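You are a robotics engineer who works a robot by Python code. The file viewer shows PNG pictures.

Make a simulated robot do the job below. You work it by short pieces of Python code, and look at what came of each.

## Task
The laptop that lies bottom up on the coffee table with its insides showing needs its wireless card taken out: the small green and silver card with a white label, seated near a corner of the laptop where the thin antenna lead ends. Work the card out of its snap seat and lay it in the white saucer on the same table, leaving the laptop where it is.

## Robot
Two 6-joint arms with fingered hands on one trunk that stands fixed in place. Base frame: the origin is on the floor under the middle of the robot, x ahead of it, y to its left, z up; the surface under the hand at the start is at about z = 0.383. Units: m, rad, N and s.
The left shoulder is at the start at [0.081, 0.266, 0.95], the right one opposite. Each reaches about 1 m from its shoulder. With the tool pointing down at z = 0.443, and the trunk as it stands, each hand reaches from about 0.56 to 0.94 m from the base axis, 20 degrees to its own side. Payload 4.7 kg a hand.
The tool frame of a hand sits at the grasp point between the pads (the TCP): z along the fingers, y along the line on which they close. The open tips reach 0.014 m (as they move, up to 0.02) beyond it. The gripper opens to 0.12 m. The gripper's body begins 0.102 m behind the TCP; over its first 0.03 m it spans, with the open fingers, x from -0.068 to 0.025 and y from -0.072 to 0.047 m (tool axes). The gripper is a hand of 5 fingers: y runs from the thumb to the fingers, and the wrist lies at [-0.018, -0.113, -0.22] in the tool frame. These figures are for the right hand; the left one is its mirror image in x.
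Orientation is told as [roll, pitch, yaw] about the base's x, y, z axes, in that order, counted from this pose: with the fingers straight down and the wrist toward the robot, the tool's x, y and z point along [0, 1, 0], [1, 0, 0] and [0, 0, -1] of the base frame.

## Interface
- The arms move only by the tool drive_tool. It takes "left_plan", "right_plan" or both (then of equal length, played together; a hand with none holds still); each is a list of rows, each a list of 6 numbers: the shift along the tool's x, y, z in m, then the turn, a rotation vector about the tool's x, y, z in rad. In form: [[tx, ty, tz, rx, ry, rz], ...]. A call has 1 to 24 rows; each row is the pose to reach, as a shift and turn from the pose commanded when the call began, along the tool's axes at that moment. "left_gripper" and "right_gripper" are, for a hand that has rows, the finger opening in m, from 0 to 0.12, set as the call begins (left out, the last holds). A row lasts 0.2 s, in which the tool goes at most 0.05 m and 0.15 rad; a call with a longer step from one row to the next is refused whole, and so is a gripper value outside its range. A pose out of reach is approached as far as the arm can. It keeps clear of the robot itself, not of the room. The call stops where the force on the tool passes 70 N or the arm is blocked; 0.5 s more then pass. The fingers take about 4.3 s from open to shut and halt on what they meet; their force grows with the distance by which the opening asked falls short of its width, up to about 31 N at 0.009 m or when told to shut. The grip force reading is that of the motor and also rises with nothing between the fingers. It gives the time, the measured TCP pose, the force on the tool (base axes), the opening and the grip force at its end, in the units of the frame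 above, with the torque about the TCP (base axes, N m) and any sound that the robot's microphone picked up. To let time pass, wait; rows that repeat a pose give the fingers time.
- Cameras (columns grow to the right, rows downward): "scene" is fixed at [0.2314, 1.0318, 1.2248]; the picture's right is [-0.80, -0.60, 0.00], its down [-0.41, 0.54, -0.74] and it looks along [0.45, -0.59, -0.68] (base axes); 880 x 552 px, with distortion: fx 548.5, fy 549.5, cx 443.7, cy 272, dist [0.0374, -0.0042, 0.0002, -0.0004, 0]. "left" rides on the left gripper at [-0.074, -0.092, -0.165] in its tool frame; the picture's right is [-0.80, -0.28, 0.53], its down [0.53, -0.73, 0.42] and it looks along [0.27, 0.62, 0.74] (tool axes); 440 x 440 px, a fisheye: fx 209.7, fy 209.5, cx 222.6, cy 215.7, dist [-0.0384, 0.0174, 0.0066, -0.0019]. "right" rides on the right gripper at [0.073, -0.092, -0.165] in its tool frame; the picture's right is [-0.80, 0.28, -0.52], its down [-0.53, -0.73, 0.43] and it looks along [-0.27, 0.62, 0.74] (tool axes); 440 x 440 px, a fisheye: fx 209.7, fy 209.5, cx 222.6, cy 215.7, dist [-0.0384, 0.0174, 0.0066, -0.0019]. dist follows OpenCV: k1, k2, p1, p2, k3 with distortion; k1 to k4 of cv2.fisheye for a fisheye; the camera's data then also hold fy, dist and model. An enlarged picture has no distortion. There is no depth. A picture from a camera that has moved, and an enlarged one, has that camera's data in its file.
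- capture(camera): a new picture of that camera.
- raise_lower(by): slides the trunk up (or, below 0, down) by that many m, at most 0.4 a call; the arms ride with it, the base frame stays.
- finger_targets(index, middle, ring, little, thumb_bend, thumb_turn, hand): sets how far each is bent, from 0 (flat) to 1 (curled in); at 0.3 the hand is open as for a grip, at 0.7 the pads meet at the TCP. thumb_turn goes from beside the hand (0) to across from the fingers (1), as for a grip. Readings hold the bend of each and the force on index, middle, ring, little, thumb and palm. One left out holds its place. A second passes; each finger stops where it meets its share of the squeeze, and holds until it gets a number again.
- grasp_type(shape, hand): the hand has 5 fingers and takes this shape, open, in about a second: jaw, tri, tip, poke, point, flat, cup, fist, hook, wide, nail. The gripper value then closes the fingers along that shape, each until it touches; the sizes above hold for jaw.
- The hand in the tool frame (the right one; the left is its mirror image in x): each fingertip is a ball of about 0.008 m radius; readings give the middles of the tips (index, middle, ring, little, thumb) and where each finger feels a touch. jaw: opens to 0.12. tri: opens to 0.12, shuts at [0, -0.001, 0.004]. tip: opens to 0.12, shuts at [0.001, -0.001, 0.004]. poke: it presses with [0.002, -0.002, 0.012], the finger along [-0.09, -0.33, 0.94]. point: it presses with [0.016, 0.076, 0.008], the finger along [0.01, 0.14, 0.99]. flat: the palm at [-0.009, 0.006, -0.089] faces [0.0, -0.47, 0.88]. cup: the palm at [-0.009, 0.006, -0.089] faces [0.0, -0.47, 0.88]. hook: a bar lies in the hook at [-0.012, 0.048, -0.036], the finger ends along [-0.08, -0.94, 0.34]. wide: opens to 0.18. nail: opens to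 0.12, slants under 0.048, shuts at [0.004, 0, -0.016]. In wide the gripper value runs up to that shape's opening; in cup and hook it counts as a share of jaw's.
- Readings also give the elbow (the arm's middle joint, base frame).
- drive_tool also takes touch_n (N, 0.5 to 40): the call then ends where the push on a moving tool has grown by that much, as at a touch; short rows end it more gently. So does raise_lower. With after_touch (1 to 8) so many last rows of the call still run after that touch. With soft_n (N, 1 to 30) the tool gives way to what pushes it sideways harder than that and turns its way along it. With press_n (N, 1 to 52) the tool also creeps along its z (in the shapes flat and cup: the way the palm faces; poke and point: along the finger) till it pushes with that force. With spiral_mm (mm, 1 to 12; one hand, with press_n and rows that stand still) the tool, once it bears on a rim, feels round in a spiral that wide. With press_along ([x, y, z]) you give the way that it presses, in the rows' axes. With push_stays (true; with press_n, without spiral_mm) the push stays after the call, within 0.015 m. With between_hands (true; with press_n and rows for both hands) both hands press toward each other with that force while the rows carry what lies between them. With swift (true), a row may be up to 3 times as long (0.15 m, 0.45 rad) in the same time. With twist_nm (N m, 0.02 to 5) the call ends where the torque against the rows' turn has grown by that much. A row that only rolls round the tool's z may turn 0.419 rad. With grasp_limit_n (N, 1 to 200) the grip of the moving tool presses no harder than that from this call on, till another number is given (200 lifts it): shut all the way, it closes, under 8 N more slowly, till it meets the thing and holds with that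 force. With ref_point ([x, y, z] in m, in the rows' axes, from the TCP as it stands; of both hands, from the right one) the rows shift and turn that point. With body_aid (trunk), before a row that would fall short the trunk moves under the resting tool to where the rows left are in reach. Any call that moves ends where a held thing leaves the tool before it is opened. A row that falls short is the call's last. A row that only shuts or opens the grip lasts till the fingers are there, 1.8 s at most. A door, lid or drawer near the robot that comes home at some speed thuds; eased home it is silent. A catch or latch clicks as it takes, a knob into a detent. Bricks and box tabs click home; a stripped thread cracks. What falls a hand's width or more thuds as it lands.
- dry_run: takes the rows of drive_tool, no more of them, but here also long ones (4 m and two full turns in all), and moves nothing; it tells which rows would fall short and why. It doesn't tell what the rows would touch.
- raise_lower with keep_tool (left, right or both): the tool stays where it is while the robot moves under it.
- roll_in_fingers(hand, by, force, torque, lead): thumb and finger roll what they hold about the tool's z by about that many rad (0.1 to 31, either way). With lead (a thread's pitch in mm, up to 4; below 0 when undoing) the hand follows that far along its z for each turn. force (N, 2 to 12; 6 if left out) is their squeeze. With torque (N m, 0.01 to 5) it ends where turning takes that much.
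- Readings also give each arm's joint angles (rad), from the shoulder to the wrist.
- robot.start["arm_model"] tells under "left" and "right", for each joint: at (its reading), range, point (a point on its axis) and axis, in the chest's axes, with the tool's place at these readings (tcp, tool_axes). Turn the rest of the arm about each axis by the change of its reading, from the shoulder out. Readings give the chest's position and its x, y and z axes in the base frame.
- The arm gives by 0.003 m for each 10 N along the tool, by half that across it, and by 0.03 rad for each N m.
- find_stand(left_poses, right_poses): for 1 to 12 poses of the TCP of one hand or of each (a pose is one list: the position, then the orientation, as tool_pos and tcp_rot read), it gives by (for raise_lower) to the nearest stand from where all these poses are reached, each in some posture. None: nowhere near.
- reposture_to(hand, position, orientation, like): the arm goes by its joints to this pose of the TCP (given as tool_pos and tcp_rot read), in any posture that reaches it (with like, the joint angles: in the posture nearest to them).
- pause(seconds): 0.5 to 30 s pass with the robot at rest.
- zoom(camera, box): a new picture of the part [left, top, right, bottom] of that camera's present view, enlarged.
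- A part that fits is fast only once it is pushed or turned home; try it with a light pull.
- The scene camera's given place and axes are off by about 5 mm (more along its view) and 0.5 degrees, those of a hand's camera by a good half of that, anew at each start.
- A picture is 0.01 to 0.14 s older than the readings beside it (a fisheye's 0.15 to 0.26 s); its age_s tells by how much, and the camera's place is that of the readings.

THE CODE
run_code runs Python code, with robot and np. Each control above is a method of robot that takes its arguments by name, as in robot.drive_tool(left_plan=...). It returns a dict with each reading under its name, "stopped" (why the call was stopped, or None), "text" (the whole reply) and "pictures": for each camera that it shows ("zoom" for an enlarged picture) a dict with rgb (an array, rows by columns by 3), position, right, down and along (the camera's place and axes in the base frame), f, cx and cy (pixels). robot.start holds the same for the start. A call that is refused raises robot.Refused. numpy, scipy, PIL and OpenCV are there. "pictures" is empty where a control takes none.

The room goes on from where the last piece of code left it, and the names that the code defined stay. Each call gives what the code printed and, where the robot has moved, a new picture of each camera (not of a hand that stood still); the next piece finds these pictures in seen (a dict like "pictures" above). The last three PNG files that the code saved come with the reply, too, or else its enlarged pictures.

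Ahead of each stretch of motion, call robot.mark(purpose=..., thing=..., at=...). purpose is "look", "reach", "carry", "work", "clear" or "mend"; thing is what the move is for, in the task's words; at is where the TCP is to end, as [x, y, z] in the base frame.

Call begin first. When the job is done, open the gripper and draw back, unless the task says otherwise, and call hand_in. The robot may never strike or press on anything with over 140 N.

Request:
begin()

```text
The code runs in /workdir/runs/start0.
time_s: 0.0
left_tool_pos: [0.6774, 0.4925, 0.6886]
left_tcp_rot: [-0.003, 0.001, 0.0]
left_contact_force: [0.4, 0.1, -0.3]
left_ft_torque: [0.01, -0.03, -0.03]
left_gripper_width: 0.1197
left_grip_force: 0.0
left_shape: jaw
left_bend: [0.3, 0.3, 0.3, 0.3, 0.3, 0.97]
left_finger forces: [0.0, 0.0, 0.0, 0.0, 0.1, 0.0]
left_fingertips: [[-0.008, 0.0677, 0.0042], [0.0135, 0.0685, 0.0053], [0.0329, 0.0689, 0.0004], [0.0515, 0.0675, -0.022], [0.0001, -0.0695, 0.003]]
left_joint angles: [0.534, 0.883, 0.0, 1.745, 0.812, -1.557, 0.279]
left_elbow: [0.2917, 0.5752, 0.7424]
right_tool_pos: [0.7052, 0.0709, 0.7952]
right_tcp_rot: [-0.002, -0.001, 0.001]
right_contact_force: [-1.0, 0.1, 1.1]
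right_ft_torque: [0.0, -0.02, 0.0]
right_gripper_width: 0.1194
right_grip_force: 0.0
right_shape: jaw
right_bend: [0.3, 0.3, 0.3, 0.3, 0.3, 0.97]
right_finger forces: [0.1, 0.0, 0.0, 0.1, 0.0, 0.1]
right_fingertips: [[0.0066, 0.0683, 0.0043], [-0.0125, 0.0682, 0.0042], [-0.0324, 0.0695, 0.0], [-0.0507, 0.0666, -0.022], [0.0001, -0.069, 0.0032]]
right_joint angles: [1.105, -0.34, 0.0, 1.536, -0.374, -1.958, 0.309]
right_elbow: [0.4116, -0.0563, 0.7629]
trunk travel left (down, up): [-0.424, 0.516]
chest position: [0.0046, 0.0017, 0.9469]
chest axes: [[1.0, -0.0002, -0.0045], [0.0002, 1.0, -0.0026], [0.0045, 0.0026, 1.0]]
at 0 s; pictures: scene, right, left
```

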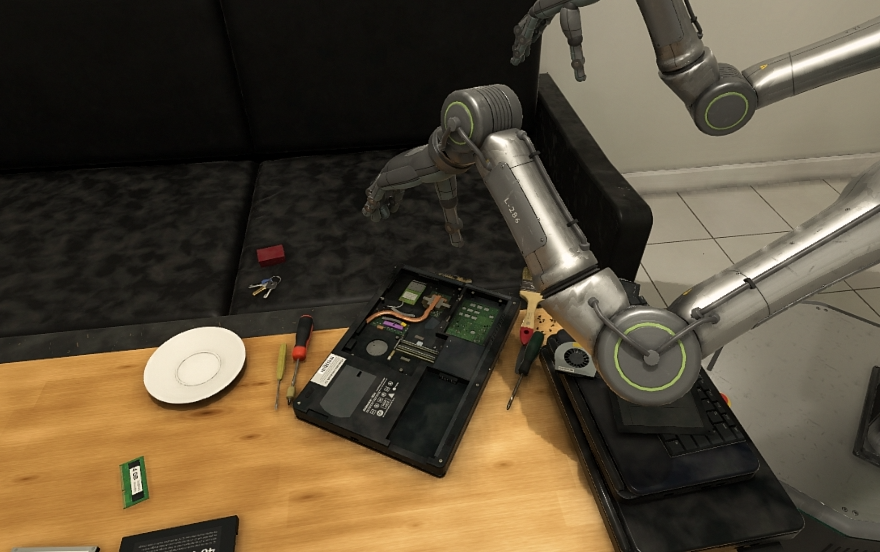

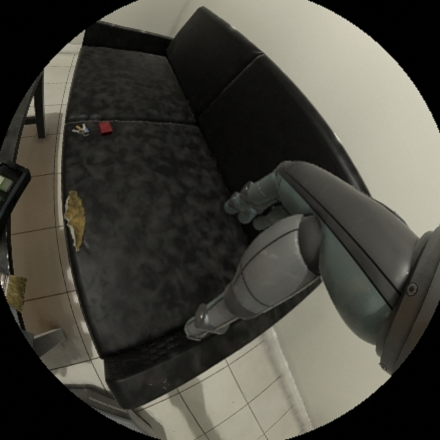

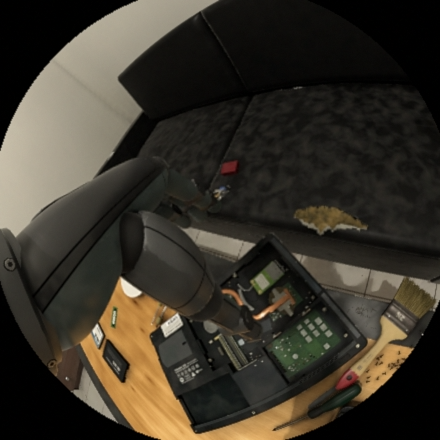

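```python
from PIL import Image
print(robot.start.keys())
for k,v in robot.start['pictures'].items():
    print(k,{a:(b if a!='rgb' else b.shape) for a,b in v.items()})
z1=robot.zoom(camera='scene',box=[360,255,470,345])
z2=robot.zoom(camera='left',box=[230,240,310,320])
z3=robot.zoom(camera='scene',box=[270,240,560,490])
for z in (z1,z2,z3):
    print({a:(b if a!='rgb' else b.shape) for a,b in z['pictures']['zoom'].items()})
print(robot.start['arm_model'])
```

```text
dict_keys(['stopped', 'text', 'time_s', 'left_tool_pos', 'left_tcp_rot', 'left_contact_force', 'left_ft_torque', 'left_gripper_width', 'left_grip_force', 'left_shape', 'left_bend', 'left_finger forces', 'left_fingertips', 'left_joint angles', 'left_elbow', 'right_tool_pos', 'right_tcp_rot', 'right_contact_force', 'right_ft_torque', 'right_gripper_width', 'right_grip_force', 'right_shape', 'right_bend', 'right_finger forces', 'right_fingertips', 'right_joint angles', 'right_elbow', 'trunk travel left (down, up)', 'chest position', 'chest axes', 'pictures', 'arm_model'])
scene {'position': array([0.2314, 1.0318, 1.2248]), 'right': array([-0.7969, -0.6041,  0.    ]), 'down': array([-0.4078,  0.5379, -0.7378]), 'along': array([ 0.4457, -0.588 , -0.675 ]), 'f': 548.5, 'cx': 443.7, 'cy': 272.0, 'fy': 549.5, 'dist': array([ 0.0374, -0.0042,  0.0002, -0.0004,  0.    ]), 'model': 'radial', 'age_s': 0.081, 'rgb': (552, 880, 3)}
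right {'position': array([0.6143, 0.1446, 0.9601]), 'right': array([ 0.2789, -0.8033,  0.5261]), 'down': array([-0.7334, -0.5319, -0.4235]), 'along': array([ 0.62  , -0.2678, -0.7375]), 'f': 209.7, 'cx': 222.6, 'cy': 215.7, 'fy': 209.5, 'dist': array([-0.0384,  0.0174,  0.0066, -0.0019]), 'model': 'fisheye', 'age_s': 0.215, 'rgb': (440, 440, 3)}
left {'position': array([0.587 , 0.4177, 0.8563]), 'right': array([-0.2803, -0.8037, -0.5248]), 'down': array([-0.7326,  0.5324, -0.4241]), 'along': array([ 0.6202,  0.2655, -0.7381]), 'f': 209.7, 'cx': 222.6, 'cy': 215.7, 'fy': 209.5, 'dist': array([-0.0384,  0.0174,  0.0066, -0.0019]), 'model': 'fisheye', 'age_s': 0.185, 'rgb': (440, 440, 3)}
{'position': array([0.2314, 1.0318, 1.2248]), 'right': array([-0.7969, -0.6041,  0.    ]), 'down': array([-0.4078,  0.5379, -0.7378]), 'along': array([ 0.4457, -0.588 , -0.675 ]), 'f': 3351.5, 'cx': 615.1, 'cy': 103.4, 'age_s': 0.081, 'rgb': (548, 880, 3)}
{'position': array([0.587 , 0.4177, 0.8563]), 'right': array([-0.2803, -0.8037, -0.5248]), 'down': array([-0.7326,  0.5324, -0.4241]), 'along': array([ 0.6202,  0.2655, -0.7381]), 'f': 925.2, 'cx': -25.9, 'cy': -108.1, 'age_s': 0.185, 'rgb': (440, 440, 3)}
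{'position': array([0.2314, 1.0318, 1.2248]), 'right': array([-0.7969, -0.6041,  0.    ]), 'down': array([-0.4078,  0.5379, -0.7378]), 'along': array([ 0.4457, -0.588 , -0.675 ]), 'f': 1211.9, 'cx': 502.7, 'cy': 70.4, 'age_s': 0.081, 'rgb': (548, 880, 3)}
{'left': {'at': [0.53372, 0.88279, 0.0, 1.7462, 0.81193, -1.55753, 0.27943], 'range': [[-1.15192, 2.96706], [-0.40143, 2.56563], [0.0, 0.0], [0.03491, 2.51327], [-2.86234, 2.86234], [-2.00713, 2.00713], [-3.00197, 3.00197]], 'point': [[0.0657, 0.1888, 0.0011], [0.0771, 0.2634, 0.0043], [0.1318, 0.3581, -0.0623], [0.2873, 0.5743, -0.2019], [0.3862, 0.5679, -0.1559], [0.5571, 0.5062, -0.0289], [0.5906, 0.5064, -0.0726]], 'axis': [[0.0013, -0.9546, -0.298], [0.8587, -0.1516, 0.4896], [0.0, 0.0, 0.0], [0.2832, -0.6558, -0.6998], [-0.771, 0.2784, -0.5728], [-0.2191, -0.9604, -0.1719], [-0.6082, -0.0033, 0.7938]], 'slides': [False, False, False, False, False, False, False], 'tcp': [0.6723, 0.4893, -0.2484], 'tool_axes': [[0.0001, 1.0, 0.0043], [1.0, -0.0001, 0.008], [0.008, 0.0043, -1.0]]}, 'right': {'at': [1.10497, -0.34104, 0.0, 1.53554, -0.37333, -1.95826, 0.30927], 'range': [[-1.15192, 2.96706], [-0.40143, 2.56563], [0.0, 0.0], [0.03491, 2.51327], [-2.86234, 2.86234], [-2.00713, 2.00713], [-3.00197, 3.00197]], 'point': [[0.0657, -0.1938, 0.0001], [0.0856, -0.2657, 0.0118], [0.1776, -0.206, -0.0543], [0.4068, -0.0582, -0.1809], [0.4786, -0.0144, -0.1112], [0.5829, 0.0473, 0.0745], [0.6164, 0.0475, 0.0308]], 'axis': [[-0.0013, -0.9561, 0.293], [-0.4453, -0.2618, -0.8562], [0.0, 0.0, 0.0], [0.5344, -0.845, -0.0196], [0.4704, 0.2781, 0.8375], [0.2414, -0.9534, 0.181], [0.6081, 0.0033, -0.7938]], 'slides': [False, False, False, False, False, False, False], 'tcp': [0.6981, 0.0661, -0.1449], 'tool_axes': [[0.0003, 1.0, 0.0043],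 [1.0, -0.0003, 0.0079], [0.0079, 0.0043, -1.0]]}}
at 0 s; pictures: 002_zoom.png, 003_zoom.png, 004_zoom.png
```

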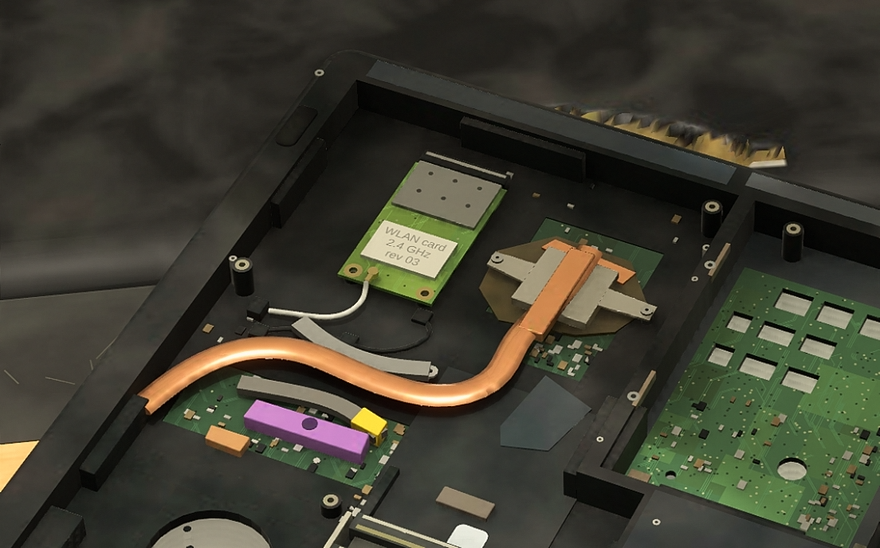

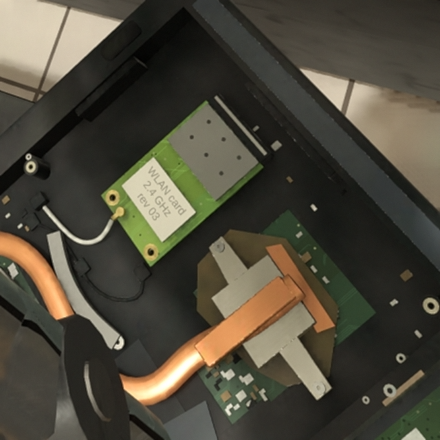

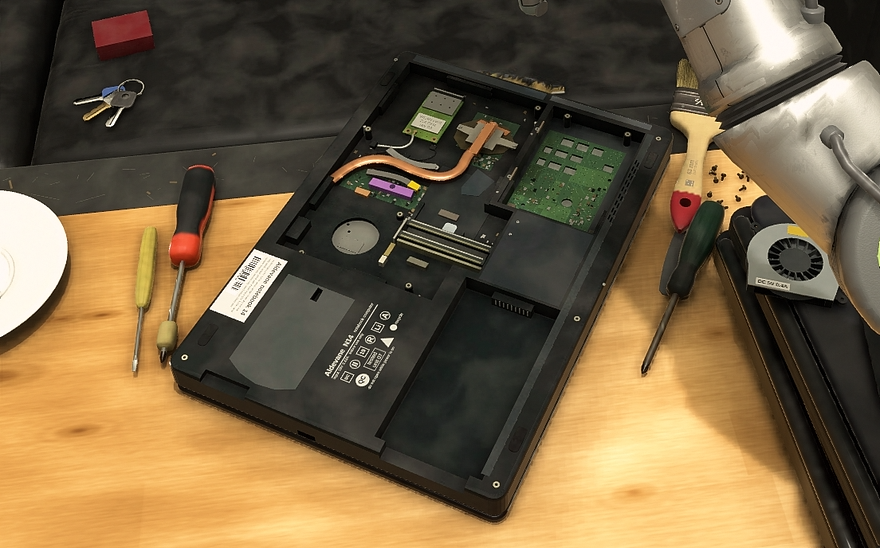

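```python
za=robot.zoom(camera='scene',box=[385,270,445,320])['pictures']['zoom']
zb=robot.zoom(camera='left',box=[242,252,292,302])['pictures']['zoom']
for z in (za,zb):
    print({a:(b if a!='rgb' else b.shape) for a,b in z.items()})
Image.fromarray(za['rgb']).save('a.png')
Image.fromarray(zb['rgb']).resize((880,880),Image.LANCZOS).save('b.png')
```

```text
{'position': array([0.2314, 1.0318, 1.2248]), 'right': array([-0.7969, -0.6041,  0.    ]), 'down': array([-0.4078,  0.5379, -0.7378]), 'along': array([ 0.4457, -0.588 , -0.675 ]), 'f': 6026.2, 'cx': 755.3, 'cy': 22.1, 'age_s': 0.081, 'rgb': (548, 880, 3)}
{'position': array([0.587 , 0.4177, 0.8563]), 'right': array([-0.2803, -0.8037, -0.5248]), 'down': array([-0.7326,  0.5324, -0.4241]), 'along': array([ 0.6202,  0.2655, -0.7381]), 'f': 1546.8, 'cx': -138.7, 'cy': -272.4, 'age_s': 0.185, 'rgb': (440, 440, 3)}
at 0 s; pictures: a.png, b.png
```

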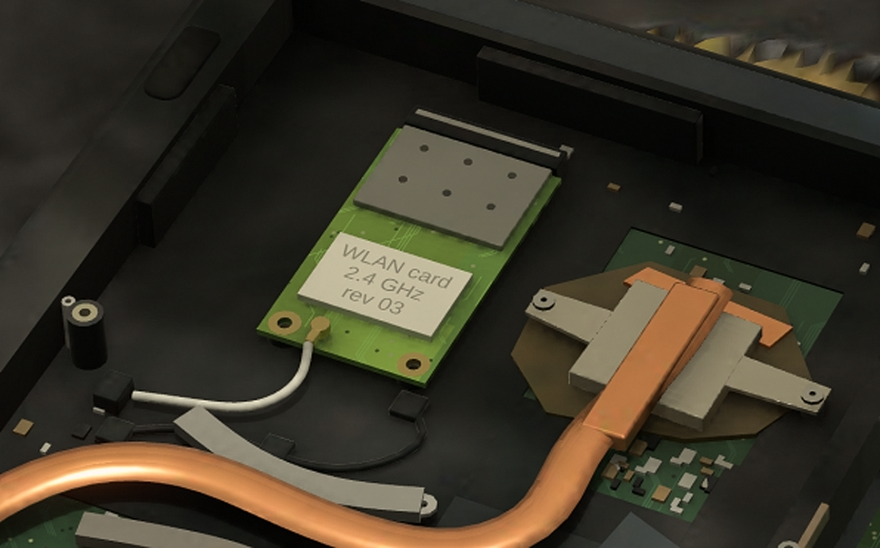

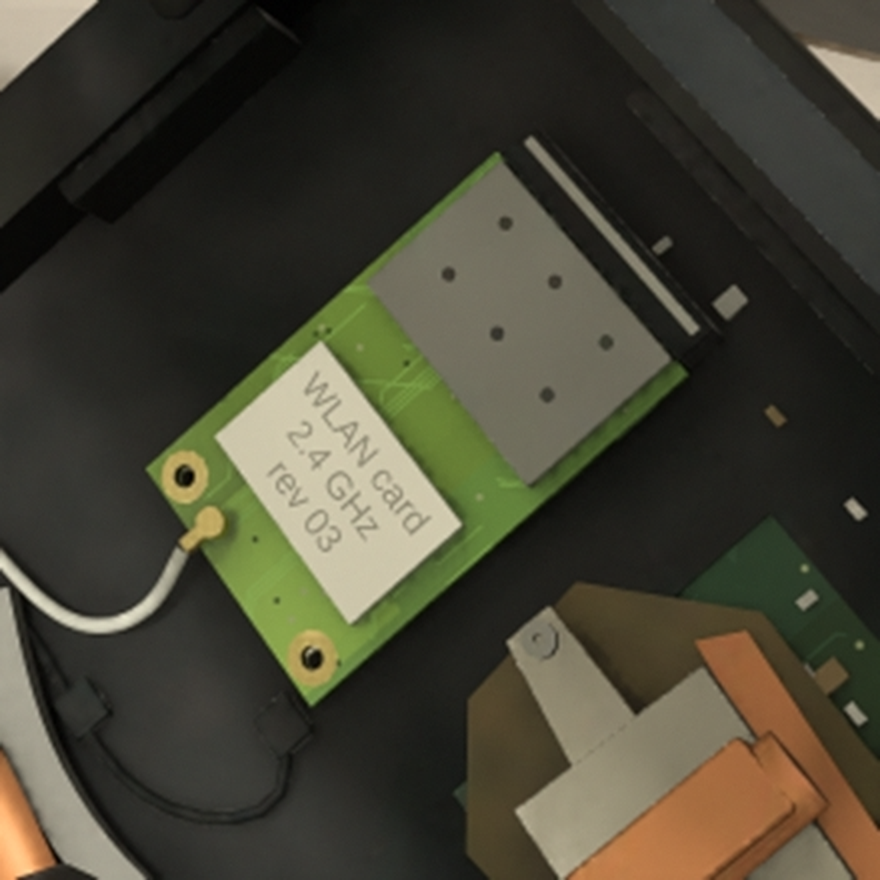

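```python
import cv2
def ray(p,u,v):
    if 'model' in p and p.get('dist') is not None:
        K=np.array([[p['f'],0,p['cx']],[0,p.get('fy',p['f']),p['cy']],[0,0,1.]])
        pt=np.array([[[u,v]]],float)
        if p['model']=='fisheye': x,y=cv2.fisheye.undistortPoints(pt,K,np.array(p['dist']))[0,0]
        else: x,y=cv2.undistortPoints(pt,K,np.array(p['dist']))[0,0]
    else:
        x=(u-p['cx'])/p['f']; y=(v-p['cy'])/p['f']
    d=x*p['right']+y*p['down']+p['along']
    return np.array(p['position']),d/np.linalg.norm(d)
def tri(*rs):
    A=np.zeros((3,3));b=np.zeros(3)
    for o,d in rs:
        M=np.eye(3)-np.outer(d,d);A+=M;b+=M@o
    x=np.linalg.solve(A,b)
    return x,[float(np.linalg.norm(np.cross(x-o,d))) for o,d in rs]
def onz(p,u,v,z):
    o,d=ray(p,u,v); return o+d*(z-o[2])/d[2]
def proj(p,X):
    X=np.array(X,float)-p['position']
    c=np.array([X@p['right'],X@p['down'],X@p['along']])
    if 'model' in p:
        K=np.array([[p['f'],0,p['cx']],[0,p.get('fy',p['f']),p['cy']],[0,0,1.]])
        if p['model']=='fisheye': return cv2.fisheye.projectPoints(c.reshape(1,1,3),np.zeros(3),np.zeros(3),K,np.array(p['dist']))[0][0,0]
        return cv2.projectPoints(c.reshape(1,1,3),np.zeros(3),np.zeros(3),K,np.array(p['dist']))[0][0,0]
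    return np.array([p['f']*c[0]/c[2]+p['cx'],p['f']*c[1]/c[2]+p['cy']])
np.set_printoptions(precision=4,suppress=True)
pts={'holeL':((284,322),(185,476)),'holeR':((413,364),(312,657)),'c1':((257,330),(146,468)),'c2':((425,384),(311,706)),
'c3':((561,178),(688,372)),'c4':((398,128),(498,153)),'plug':((321,325),(210,522)),'d1':((424,148),(505,223)),'d6':((490,206),(547,394)),'d3':((512,175),(606,342)),'d4':((402,179),(448,274)),
'lab1':((338,233),(322,341)),'lab2':((472,273),(462,524)),'lab3':((432,336),(353,621)),'lab4':((298,293),(215,437)),
'sock1':((417,111),(529,139)),'sock2':((561,153),(697,331)),'screw':((543,299),(541,640)),'pipeL':((626,277),(698,641)),'pcb':((632,229),(772,517)),'smd':((675,206),(855,509)),'smd2':((613,186),(775,415))}
P={}
for k,(a,b) in pts.items():
    P[k],e=tri(ray(za,*a),ray(zb,(b[0]+.5)/2-.5,(b[1]+.5)/2-.5)); print(k,P[k],np.round(e,4))
for a,b in [('c1','c2'),('c2','c3'),('c3','c4'),('c4','c1')]: print(a,b,np.linalg.norm(P[a]-P[b]),P[b]-P[a])
```

```text
holeL [0.7053 0.5289 0.5284] [0.0028 0.0028]
holeR [0.6824 0.5234 0.5284] [0.0031 0.0031]
c1 [0.708  0.5329 0.5282] [0.0026 0.0026]
c2 [0.6781 0.5256 0.5284] [0.0031 0.0031]
c3 [0.6912 0.4741 0.5272] [0.0031 0.0031]
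c4 [0.721  0.4815 0.527 ] [0.0026 0.0026]
plug [0.6987 0.5274 0.5307] [0.0027 0.0027]
d1 [0.7132 0.4839 0.5288] [0.0027 0.0027]
d6 [0.6951 0.4881 0.5291] [0.003 0.003]
d3 [0.6971 0.48   0.5289] [0.003 0.003]
d4 [0.7111 0.492  0.529 ] [0.0028 0.0028]
lab1 [0.7113 0.5082 0.5288] [0.0029 0.0029]
lab2 [0.6873 0.5023 0.5294] [0.0031 0.0031]
lab3 [0.6834 0.5174 0.5294] [0.003 0.003]
lab4 [0.707  0.5235 0.5298] [0.0027 0.0027]
sock1 [0.7202 0.4774 0.5285] [0.0026 0.0026]
sock2 [0.6938 0.471  0.529 ] [0.003 0.003]
screw [0.6739 0.4999 0.5296] [0.0035 0.0035]
pipeL [0.6678 0.4859 0.5273] [0.0034 0.0034]
pcb [0.6759 0.474  0.5242] [0.0034 0.0034]
smd [0.6729 0.4661 0.5252] [0.0034 0.0034]
smd2 [0.6843 0.4687 0.5251] [0.0033 0.0033]
c1 c2 0.030818793131158994 [-0.03   -0.0073  0.0001]
c2 c3 0.053123542691159625 [ 0.0131 -0.0515 -0.0012]
c3 c4 0.03070449683506399 [ 0.0298  0.0073 -0.0001]
c4 c1 0.053026834267452534 [-0.013   0.0514  0.0012]
at 0 s; pictures: none, as the robot has not moved
```

```python
zs=robot.zoom(camera='scene',box=[120,305,340,425])['pictures']['zoom']
zl=robot.zoom(camera='left',box=[90,250,200,360])['pictures']['zoom']
zl2=robot.zoom(camera='left',box=[210,220,380,390])['pictures']['zoom']
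Image.fromarray(zs['rgb']).save('a.png')
Image.fromarray(zl['rgb']).resize((880,880),Image.LANCZOS).save('b.png')
Image.fromarray(zl2['rgb']).resize((880,880),Image.LANCZOS).save('c.png')
```

```text
at 0 s; pictures: a.png, b.png, c.png
```

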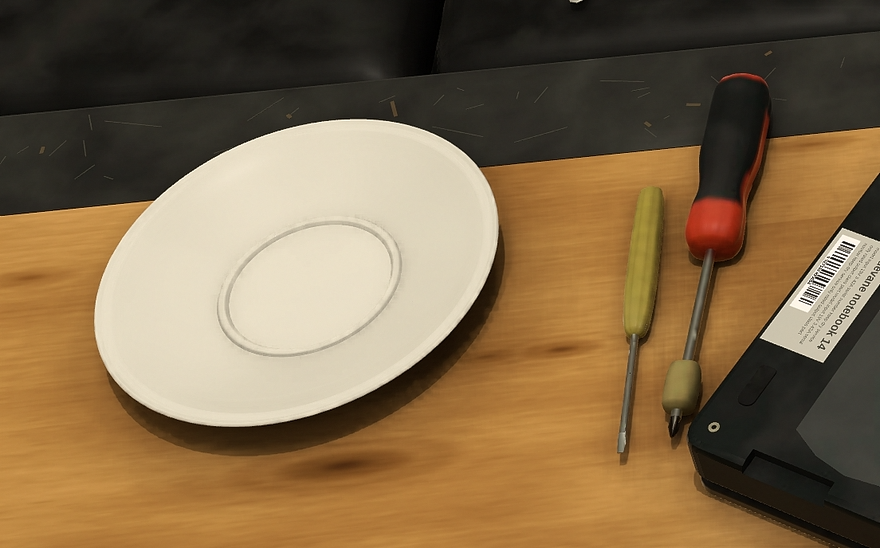

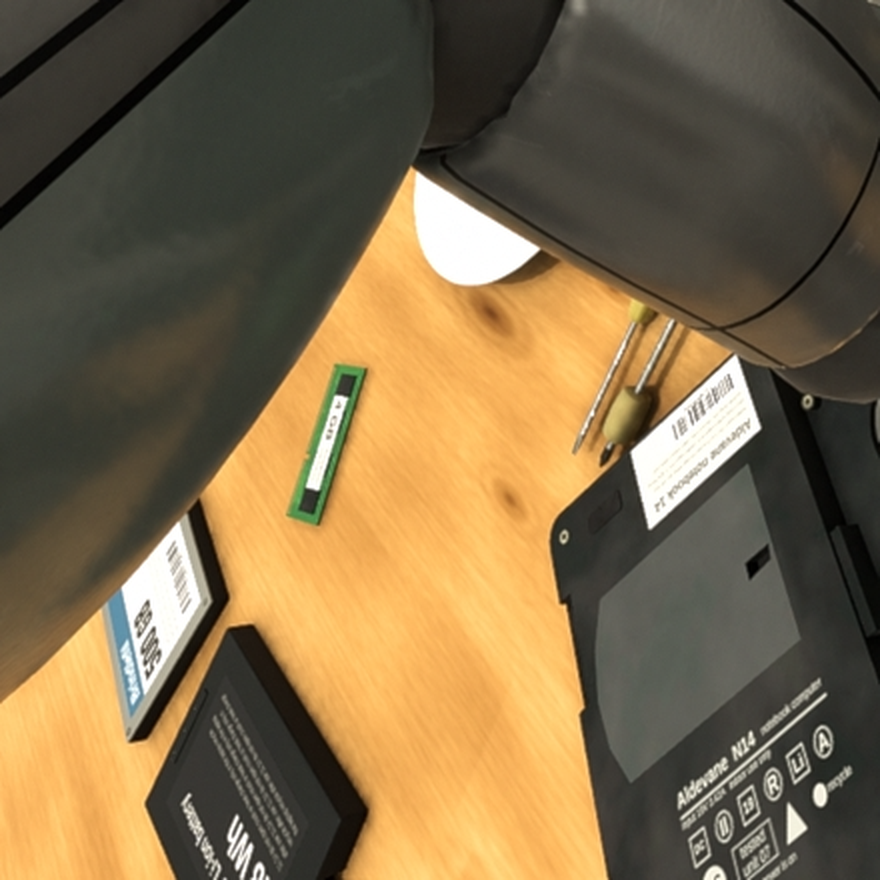

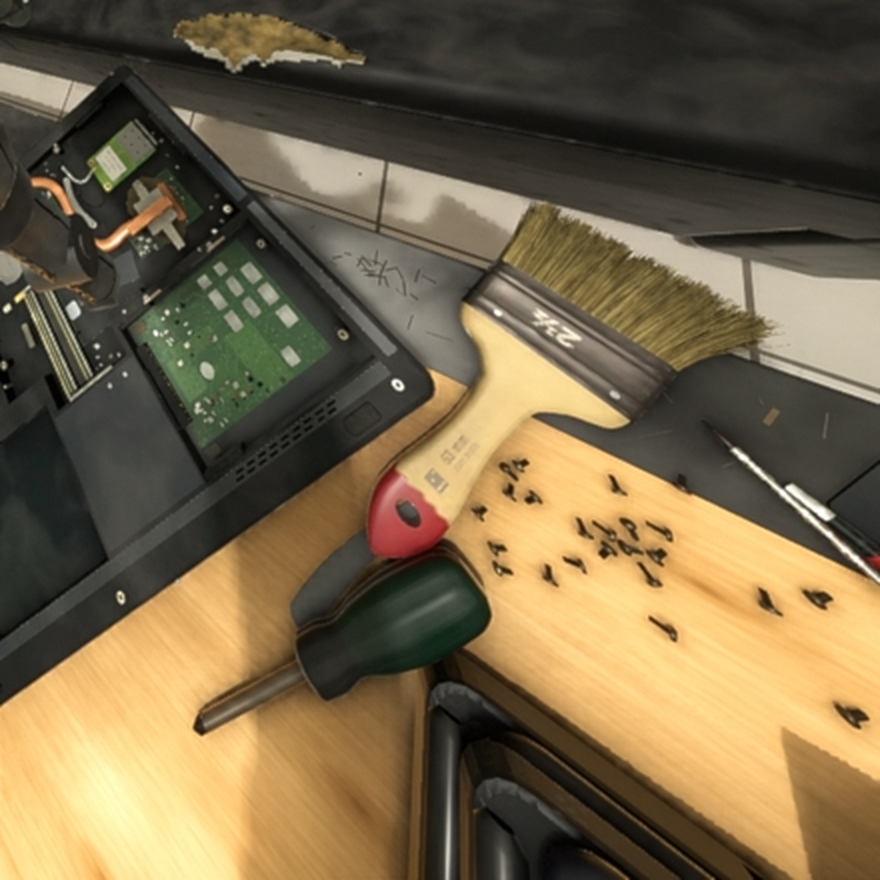

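```python
h=lambda b:((b[0]+.5)/2-.5,(b[1]+.5)/2-.5)
for k,(a,b) in {'knot':((345,464),(490,315)),'sdtip':((621,452),(576,451)),'lapscrew':((713,427),(564,537)),'label':((760,338),(631,451)),'label2':((821,362),(650,529))}.items():
    print(k,tri(ray(zs,*a),ray(zl,*h(b))))
Z1=z1['pictures']['zoom'];Z2=z2['pictures']['zoom'];Z3=z3['pictures']['zoom']
for k,(a,b) in {'post':((241,264),(31,166)),'post2':((712,207),(431,305)),'corner_in':((358,81),(191,12)),'pipe':((540,335),(207,364))}.items():
    print(k,tri(ray(Z1,*a),ray(Z2,*b)))
for k,(a,b) in {'sc':((659,139),(398,385)),'sc2':((577,318),(121,597)),'p':((626,135),(343,335))}.items():
    print(k,tri(ray(Z3,*a),ray(zl2,*h(b))))
# saucer rim
g=zs['rgb'].astype(int)
m=((g[...,2]>150)&(g[...,0]>170)).astype(np.uint8)
m[:,520:]=0
cs,_=cv2.findContours(m,cv2.RETR_EXTERNAL,cv2.CHAIN_APPROX_NONE)
c=max(cs,key=cv2.contourArea)[:,0]
def circ(Q):
    A=np.c_[2*Q[:,:2],np.ones(len(Q))];s=np.linalg.lstsq(A,(Q[:,:2]**2).sum(1),rcond=None)[0]
    r=np.sqrt(s[2]+s[0]**2+s[1]**2);return s[:2],r,np.std(np.linalg.norm(Q[:,:2]-s[:2],axis=1))
for z in (0.51,0.52,0.53):
    print(z,circ(np.array([onz(zs,u,v,z) for u,v in c[::5]])))
ring=[(218,305),(245,349),(290,356),(360,328),(401,262),(385,228),(340,217),(270,238)]
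for z in (0.50,0.51,0.52):
    print(z,circ(np.array([onz(zs,u,v,z) for u,v in ring])))
```

```text
knot (array([0.7931, 0.8721, 0.5121]), [0.002723094129751451, 0.002723094129751314])
sdtip (array([0.7117, 0.8086, 0.518 ]), [0.0028417885044536738, 0.002841788504453904])
lapscrew (array([0.6767, 0.7891, 0.542 ]), [0.0032190689345600572, 0.003219068934559938])
label (array([0.6932, 0.7519, 0.5416]), [0.00269024632817162, 0.0026902463281718134])
label2 (array([0.6663, 0.7456, 0.5415]), [0.0035082732422043856, 0.003508273242204566])
post (array([0.7277, 0.5524, 0.5361]), [0.002616699284640766, 0.002616699284640758])
post2 (array([0.6327, 0.4484, 0.5349]), [0.004192762954073288, 0.004192762954073135])
corner_in (array([0.7525, 0.4702, 0.534 ]), [0.003533683946920972, 0.0035336839469207867])
pipe (array([0.6427, 0.519 , 0.5328]), [0.003565024083113259, 0.0035650240831133603])
sc (array([0.5335, 0.4201, 0.5391]), [0.005280239347714578, 0.005280239347714662])
sc2 (array([0.4862, 0.6028, 0.5414]), [0.005372708100056234, 0.005372708100056122])
p (array([0.5571, 0.4299, 0.5364]), [0.005915007576895574, 0.005915007576895742])
0.51 (array([0.8933, 0.8255]), np.float64(0.07724312276565384), np.float64(0.0003577499435345663))
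0.52 (array([0.8841, 0.8284]), np.float64(0.07616249709743243), np.float64(0.00035274504784997275))
0.53 (array([0.8748, 0.8313]), np.float64(0.07508187142918175), np.float64(0.00034774015216538633))
0.5 (array([0.8894, 0.8265]), np.float64(0.035088452298327), np.float64(0.0005439458023217126))
0.51 (array([0.8803, 0.8293]), np.float64(0.034604340097753934), np.float64(0.0005364410313183737))
0.52 (array([0.8712, 0.8322]), np.float64(0.03412022789714731), np.float64(0.0005289362603150884))
at 0 s; pictures: none, as the robot has not moved
```

```python
C=(P['c1']+P['c2']+P['c3']+P['c4'])/4
ex=(P['c1']-P['c2']+P['c4']-P['c3']);ex[2]=0;ex/=np.linalg.norm(ex)
el=(P['c1']-P['c4']+P['c2']-P['c3']);el[2]=0;el/=np.linalg.norm(el)
print(C,np.arctan2(ex[1],ex[0]),np.arctan2(-el[0],el[1]))
yaw=0.245
ex=np.array([np.cos(yaw),np.sin(yaw),0]);el=np.array([-np.sin(yaw),np.cos(yaw),0])
def ortho(p,C,z,half=0.07,n=840,gain=1.0,grid=True):
    a=np.linspace(-half,half,n)
    U,V=np.meshgrid(a,-a)
    X=np.array([C[0],C[1],z])+U[...,None]*ex+V[...,None]*el-p['position']
    c=np.stack([X@p['right'],X@p['down'],X@p['along']],-1)
    if 'model' in p:
        K=np.array([[p['f'],0,p['cx']],[0,p.get('fy',p['f']),p['cy']],[0,0,1.]])
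        fn=cv2.fisheye.projectPoints if p['model']=='fisheye' else cv2.projectPoints
        uv=fn(c.reshape(-1,1,3),np.zeros(3),np.zeros(3),K,np.array(p['dist']))[0].reshape(n,n,2);u=uv[...,0];v=uv[...,1]
    else:
        u=p['f']*c[...,0]/c[...,2]+p['cx'];v=p['f']*c[...,1]/c[...,2]+p['cy']
    im=cv2.remap(p['rgb'],u.astype(np.float32),v.astype(np.float32),cv2.INTER_CUBIC)
    im=(255*(im/255.)**(1/gain)).astype(np.uint8)
    if grid:
        o=im.copy()
        for t in np.arange(-half,half+1e-6,0.01):
            q=int(round((t+half)/(2*half)*(n-1)));col=(255,0,0) if abs(t)<1e-6 else (0,255,255)
            cv2.line(o,(q,0),(q,n),col,1);cv2.line(o,(0,q),(n,q),col,1)
        im=cv2.addWeighted(im,.75,o,.25,0)
    return im
Image.fromarray(ortho(Z2,C,0.528,gain=1.6)).save('a.png')
Image.fromarray(ortho(Z1,C,0.528,gain=1.6)).save('b.png')
for pose in ([0.70,0.504,0.535,0,0,yaw],[0.875,0.83,0.53,0,0,0.6],[0.875,0.83,0.53,0,-0.3,0.6],[0.875,0.83,0.53,0,-0.6,0.6],[0.875,0.83,0.53,0,-0.8,0.6],[0.85,0.81,0.53,0,-0.4,0.6]):
    try:
        r=robot.find_stand(left_poses=[pose]);print(pose,r['text'])
    except Exception as e: print(e)
```

```text
[0.6996 0.5035 0.5277] 0.2390613246119714 0.2490881110239379
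[0.7, 0.504, 0.535, 0, 0, 0.245] by: 0.0
[0.875, 0.83, 0.53, 0, 0, 0.6] by: None
[0.875, 0.83, 0.53, 0, -0.3, 0.6] by: None
[0.875, 0.83, 0.53, 0, -0.6, 0.6] by: None
[0.875, 0.83, 0.53, 0, -0.8, 0.6] by: None
[0.85, 0.81, 0.53, 0, -0.4, 0.6] by: None
at 0 s; pictures: scene, a.png, b.png
```

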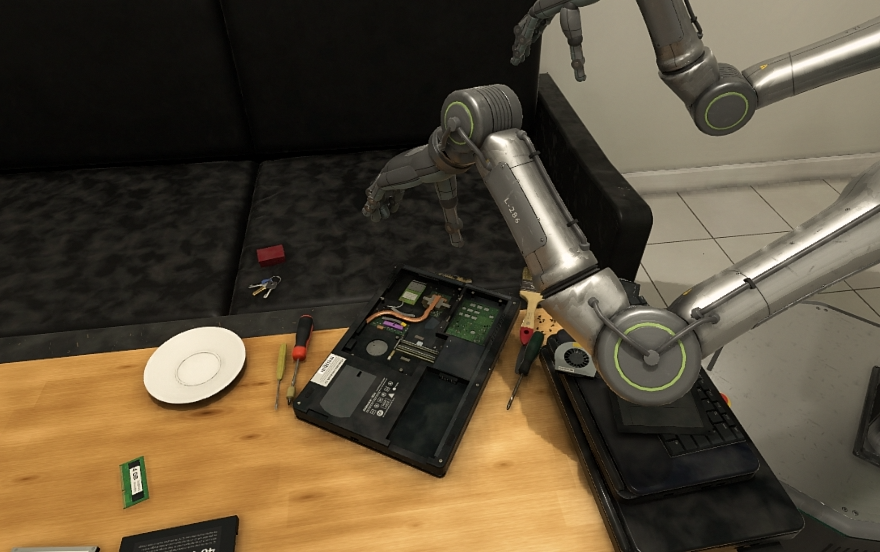

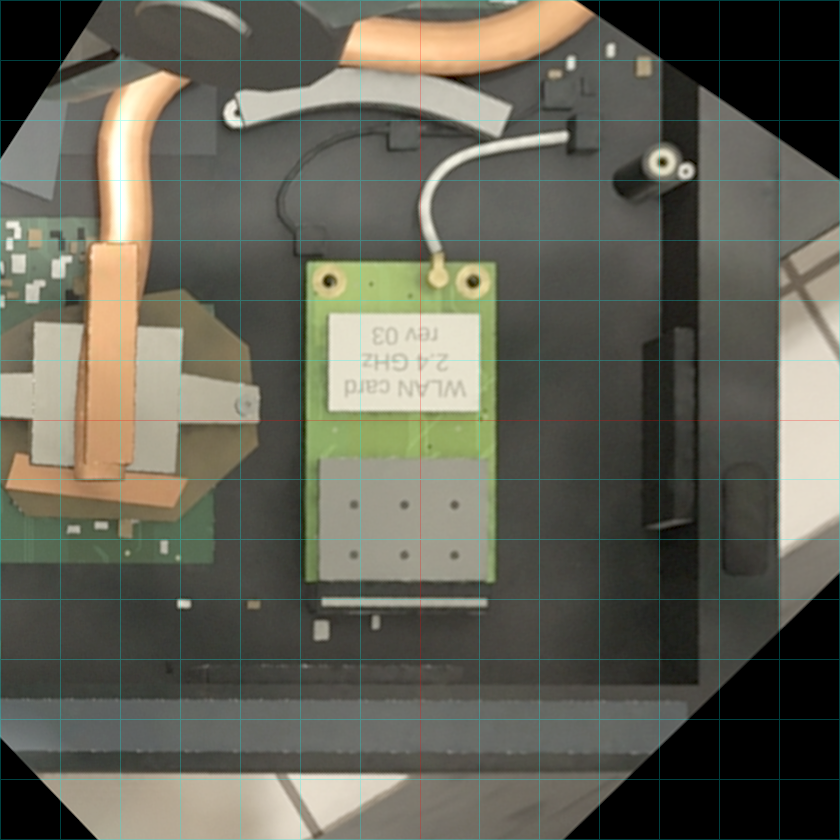

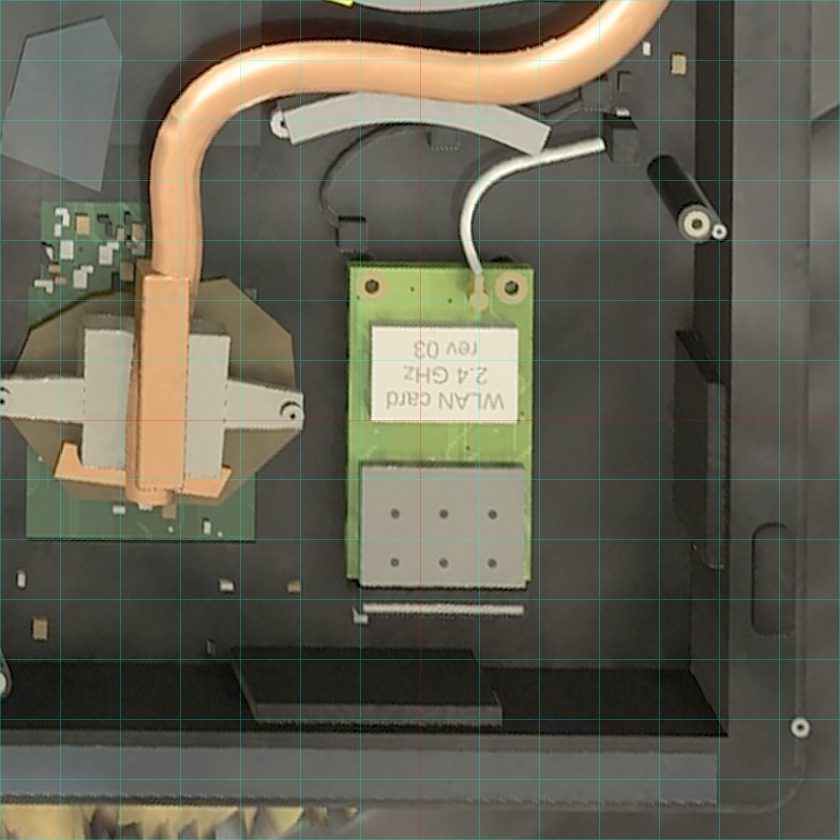

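```python
from scipy.spatial.transform import Rotation as Rot
from scipy.optimize import least_squares, minimize
AM=robot.start['arm_model']['left']
R0=np.array([[0,1,0],[1,0,0],[0,0,-1.]]).T
def rpy2R(r): return Rot.from_euler('xyz',r).as_matrix()@R0
def R2rpy(R): return Rot.from_matrix(R@R0.T).as_euler('xyz')
chp=np.array(robot.start['chest position']);chA=np.array(robot.start['chest axes']).T
def fk(q,dz=0,full=False):
    R=np.eye(3);t=np.zeros(3);J=[]
    for i in range(7):
        ax=np.array(AM['axis'][i]);p=np.array(AM['point'][i])
        J.append(chp+[0,0,dz]+chA@(R@p+t))
        if np.linalg.norm(ax)<.5: continue
        Ri=Rot.from_rotvec(ax/np.linalg.norm(ax)*(q[i]-AM['at'][i])).as_matrix()
        t=R@(p-Ri@p)+t;R=R@Ri
    pos=chp+[0,0,dz]+chA@(R@np.array(AM['tcp'])+t);Rt=chA@R@np.array(AM['tool_axes']).T
    return (pos,Rt,np.array(J)) if full else (pos,Rt)
q0=np.array(AM['at']);p,R,J=fk(q0,full=True);print(p,R2rpy(R),J)
print(np.linalg.norm(np.diff(np.vstack([J,p]),axis=0),axis=1))
lo=np.array([r[0] for r in AM['range']]);hi=np.array([r[1] for r in AM['range']])
idx=[0,1,3,4,5,6]
def full(x): q=np.zeros(7);q[idx]=x[:6];return q
S=np.array([0.875,0.831])
rng=np.random.default_rng(0)
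for tilt in (0.0,0.3,0.5,0.7,0.9,1.1):
    best=None
    for k in range(6):
        x0=np.r_[q0[idx]+rng.normal(0,.4,6),-0.2];x0[2]=0.5
        f=lambda x:np.sum((fk(full(x),x[6])[0][:2]-S)**2)*100
        cons=[{'type':'eq','fun':lambda x:fk(full(x),x[6])[0][2]-0.535},{'type':'ineq','fun':lambda x:-fk(full(x),x[6])[1][2,2]-np.cos(tilt+0.01)}]
        r=minimize(f,x0,bounds=list(zip(lo[idx],hi[idx]))+[(-0.42,0.1)],constraints=cons,method='SLSQP')
        if r.success and (best is None or r.fun<best.fun):best=r
    if best is None: continue
    p,R,J=fk(full(best.x),best.x[6],True);print(tilt,np.sqrt(best.fun/100),p,R2rpy(R),best.x,J[3],J[5])
```

```text
[0.6759 0.4902 0.6942] [ 0.0017 -0.0035 -0.0003] [[0.0703 0.1905 0.9472]
 [0.0818 0.2651 0.9502]
 [0.1362 0.3596 0.8831]
 [0.2911 0.5754 0.7422]
 [0.3902 0.5691 0.7878]
 [0.5617 0.5077 0.9142]
 [0.595  0.5078 0.8703]]
[0.0755 0.128  0.3007 0.1093 0.2217 0.0551 0.1946]
0.0 0.09462461381923183 [0.7985 0.7753 0.535 ] [-0.0023 -0.0143  0.7858] [ 1.272   0.8992  0.1703  0.2769 -1.0146  0.231  -0.2103] [0.4383 0.5129 0.7536] [0.7032 0.7057 0.7537]
0.3 0.036027321893896784 [0.8459 0.8098 0.535 ] [-0.0499 -0.3063  0.7937] [ 1.2722  0.8992  0.1701  0.2243 -0.7228  0.2932 -0.2542] [0.4383 0.5129 0.7098] [0.7032 0.7058 0.7098]
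0.5 0.004834245040704398 [0.8711 0.8282 0.535 ] [-0.0875 -0.5032  0.809 ] [ 1.2721  0.8992  0.1701  0.1548 -0.5278  0.3693 -0.2927] [0.4383 0.5129 0.6712] [0.7032 0.7058 0.6712]
0.7 1.1120318866933674e-06 [0.875 0.831 0.535] [-0.2356 -0.6763  0.6284] [ 1.1327  0.9995  0.3744  0.9099 -0.4716 -0.2033 -0.348 ] [0.4003 0.5571 0.5885] [0.6566 0.7573 0.6278]
0.9 1.5712037621451498e-05 [0.875 0.831 0.535] [-0.8835 -0.1373  1.6854] [ 1.0747  0.8485  0.4323 -0.1376 -0.7295  1.7299 -0.2593] [0.4259 0.518  0.6265] [0.7094 0.6815 0.6443]
1.1 2.385236767926369e-06 [0.875 0.831 0.535] [-0.3575 -0.6095  0.8155] [ 1.0656  0.9659  0.431   0.6608 -0.4607  0.1945 -0.3072] [0.3995 0.5542 0.6009] [0.6644 0.7442 0.6342]
at 0 s; pictures: none, as the robot has not moved
```

```python
u=np.array([0.875-0.082,0.831-0.265]);u/=np.linalg.norm(u)
for back in (0,0.015,0.03,0.045):
    for pitch in (-0.5,-0.7,-0.9,-1.05):
        out=[]
        for yw in (0.5,0.8):
            xy=S-u*back
            r=robot.find_stand(left_poses=[[xy[0],xy[1],0.535,0,pitch,yw]]);out.append(r['text'].strip().split('\n')[0])
        print(back,pitch,out)
zk=robot.zoom(camera='scene',box=[480,250,880,552])['pictures']['zoom']
zk2=robot.zoom(camera='left',box=[270,300,410,440])['pictures']['zoom']
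```

```text
0 -0.5 ['by: None', 'by: None']
0 -0.7 ['by: None', 'by: None']
0 -0.9 ['by: None', 'by: None']
0 -1.05 ['by: None', 'by: None']
0.015 -0.5 ['by: None', 'by: None']
0.015 -0.7 ['by: None', 'by: None']
0.015 -0.9 ['by: None', 'by: None']
0.015 -1.05 ['by: -0.4', 'by: -0.4']
0.03 -0.5 ['by: None', 'by: None']
0.03 -0.7 ['by: None', 'by: -0.3']
0.03 -0.9 ['by: -0.3', 'by: -0.3']
0.03 -1.05 ['by: -0.4', 'by: -0.4']
0.045 -0.5 ['by: None', 'by: None']
0.045 -0.7 ['by: -0.3', 'by: -0.3']
0.045 -0.9 ['by: -0.3', 'by: -0.3']
0.045 -1.05 ['by: -0.4', 'by: -0.4']
at 0 s; pictures: scene, 049_zoom.png, 050_zoom.png
```

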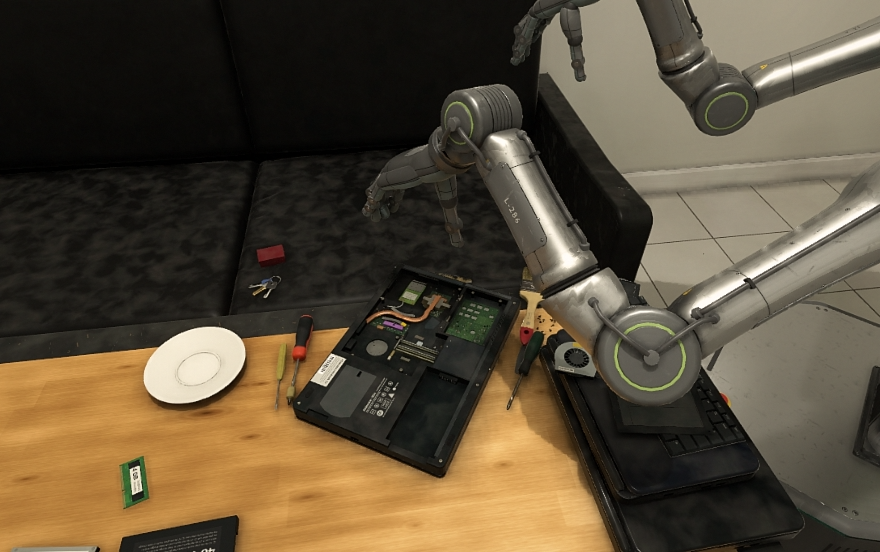

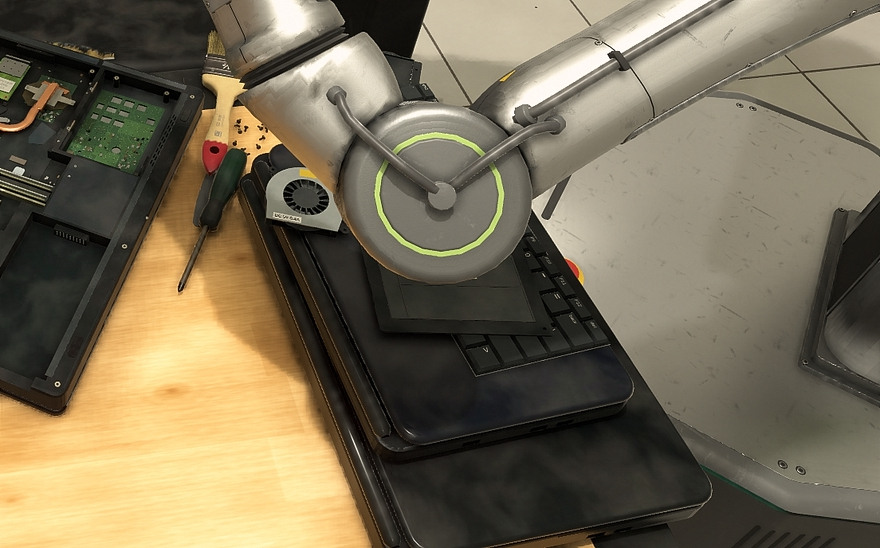

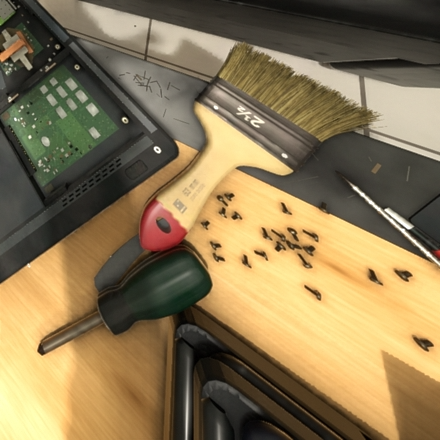

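```python
cur_p=np.array(robot.start['left_tool_pos']);cur_R=rpy2R(robot.start['left_tcp_rot'])
def row(p,R,p0=None,Rr=None):
    p0=cur_p if p0 is None else p0;Rr=cur_R if Rr is None else Rr
    return list(map(float,np.r_[Rr.T@(np.array(p)-p0),Rot.from_matrix(Rr.T@R).as_rotvec()]))
for back,pitch,dz in [(0,-0.55,0.3),(0,-0.7,0.32),(0.015,-0.55,0.3),(0.03,-0.55,0.3),(0.03,-0.4,0.27),(0.045,-0.3,0.25)]:
    xy=S-u*back
    r=robot.dry_run(left_plan=[row([0.72,0.65,0.535+dz],rpy2R([0,pitch,0.7])),row([xy[0],xy[1],0.535+dz],rpy2R([-0.08,pitch,0.8]))])
    print(back,pitch,dz,r['text'],'\n')
print(r.keys())
```

```text
0 -0.55 0.3 every row is in reach
left fingertips at the last pose, as now bent (base frame): [[0.922, 0.868, 0.872], [0.909, 0.883, 0.869], [0.894, 0.896, 0.873], [0.871, 0.901, 0.889], [0.836, 0.789, 0.8]] 

0 -0.7 0.32 every row is in reach
left fingertips at the last pose, as now bent (base frame): [[0.918, 0.864, 0.9], [0.905, 0.879, 0.898], [0.889, 0.892, 0.902], [0.865, 0.895, 0.916], [0.84, 0.794, 0.812]] 

0.015 -0.55 0.3 every row is in reach
left fingertips at the last pose, as now bent (base frame): [[0.91, 0.859, 0.872], [0.896, 0.874, 0.869], [0.881, 0.887, 0.873], [0.858, 0.892, 0.889], [0.823, 0.78, 0.8]] 

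0.03 -0.55 0.3 every row is in reach
left fingertips at the last pose, as now bent (base frame): [[0.898, 0.85, 0.872], [0.884, 0.865, 0.869], [0.869, 0.879, 0.873], [0.846, 0.884, 0.889], [0.811, 0.772, 0.8]] 

0.03 -0.4 0.27 every row is in reach
left fingertips at the last pose, as now bent (base frame): [[0.901, 0.854, 0.832], [0.887, 0.868, 0.83], [0.872, 0.882, 0.833], [0.851, 0.889, 0.852], [0.808, 0.768, 0.779]] 

0.045 -0.3 0.25 every row is in reach
left fingertips at the last pose, as now bent (base frame): [[0.89, 0.846, 0.806], [0.876, 0.861, 0.803], [0.861, 0.875, 0.807], [0.842, 0.883, 0.826], [0.794, 0.758, 0.765]] 

dict_keys(['stopped', 'text', 'every row is in reach', 'left fingertips at the last pose, as now bent (base frame)', 'pictures'])
at 0 s; pictures: scene
```

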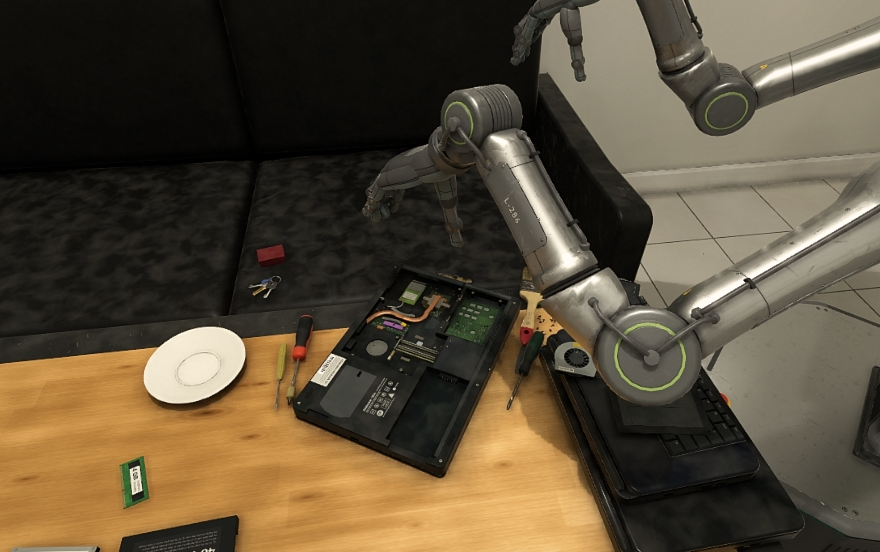

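```python
def ik(p,R,dz=0,qs=None):
    qs=q0 if qs is None else qs
    def res(x):
        a,b=fk(full(x),dz);return np.r_[a-p,0.3*Rot.from_matrix(R.T@b).as_rotvec()]
    r=least_squares(res,np.clip(qs[idx],lo[idx]+1e-4,hi[idx]-1e-4),bounds=(lo[idx],hi[idx]));return full(r.x),np.linalg.norm(r.fun)
for dz in (0,0.05,0.1):
  for z in (0.6,0.56,0.53):
    q,e=ik(np.array([0.697,0.51,z]),rpy2R([0,0,yaw]),dz);J=fk(q,dz,True)[2];print(dz,z,q,round(e,4),J[3],J[4],J[5])
zA=robot.zoom(camera='scene',box=[500,50,700,300])['pictures']['zoom']
zB=robot.zoom(camera='right',box=[60,280,220,440])['pictures']['zoom']
zC=robot.zoom(camera='scene',box=[520,310,640,390])['pictures']['zoom']
gam=lambda im,g:(255*(im/255.)**(1/g)).astype(np.uint8)
Image.fromarray(gam(zA['rgb'],1.8)).save('a.png')
Image.fromarray(gam(zB['rgb'],1.8)).resize((880,880),Image.LANCZOS).save('b.png')
Image.fromarray(gam(zC['rgb'],1.8)).save('c.png')
```

```text
0 0.6 [ 0.4712  0.7353  0.      1.6273  0.5293 -1.4647  0.3871] 0.0 [0.2853 0.5349 0.6873] [0.3906 0.5376 0.7162] [0.5826 0.4998 0.8203]
0 0.56 [ 0.4348  0.6921  0.      1.5823  0.4895 -1.3899  0.3601] 0.0 [0.2755 0.523  0.6686] [0.3826 0.529  0.6894] [0.5826 0.4998 0.7803]
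0 0.53 [ 0.4119  0.66    0.      1.541   0.4619 -1.3303  0.3387] 0.0 [0.2691 0.5135 0.656 ] [0.3771 0.5222 0.6703] [0.5826 0.4998 0.7503]
0.05 0.6 [ 0.4267  0.6813  0.      1.5692  0.48   -1.3704  0.3531] 0.0 [0.2733 0.5199 0.7143] [0.3807 0.5267 0.7329] [0.5826 0.4998 0.8203]
0.05 0.56 [ 0.399   0.6389  0.      1.5098  0.4449 -1.289   0.3241] 0.0 [0.2655 0.5071 0.6984] [0.3738 0.5175 0.7081] [0.5826 0.4998 0.7803]
0.05 0.53 [ 0.383   0.6081  0.      1.4572  0.4215 -1.2242  0.3015] 0.0 [0.2609 0.4972 0.6881] [0.3694 0.5103 0.6906] [0.5826 0.4998 0.7503]
0.1 0.6 [ 0.3932  0.6285  0.      1.493   0.4368 -1.2677  0.3166] 0.0 [0.2638 0.5038 0.7448] [0.3722 0.5151 0.7522] [0.5826 0.4998 0.8203]
0.1 0.56 [ 0.3748  0.5881  0.      1.418   0.4076 -1.1792  0.2862] 0.0 [0.2587 0.4906 0.732 ] [0.3669 0.5055 0.7296] [0.5826 0.4998 0.7803]
0.1 0.53 [ 0.3664  0.5593  0.      1.3528  0.3894 -1.1087  0.2626] 0.0 [0.2566 0.4806 0.724 ] [0.364  0.4982 0.7139] [0.5826 0.4998 0.7503]
at 0 s; pictures: a.png, b.png, c.png
```

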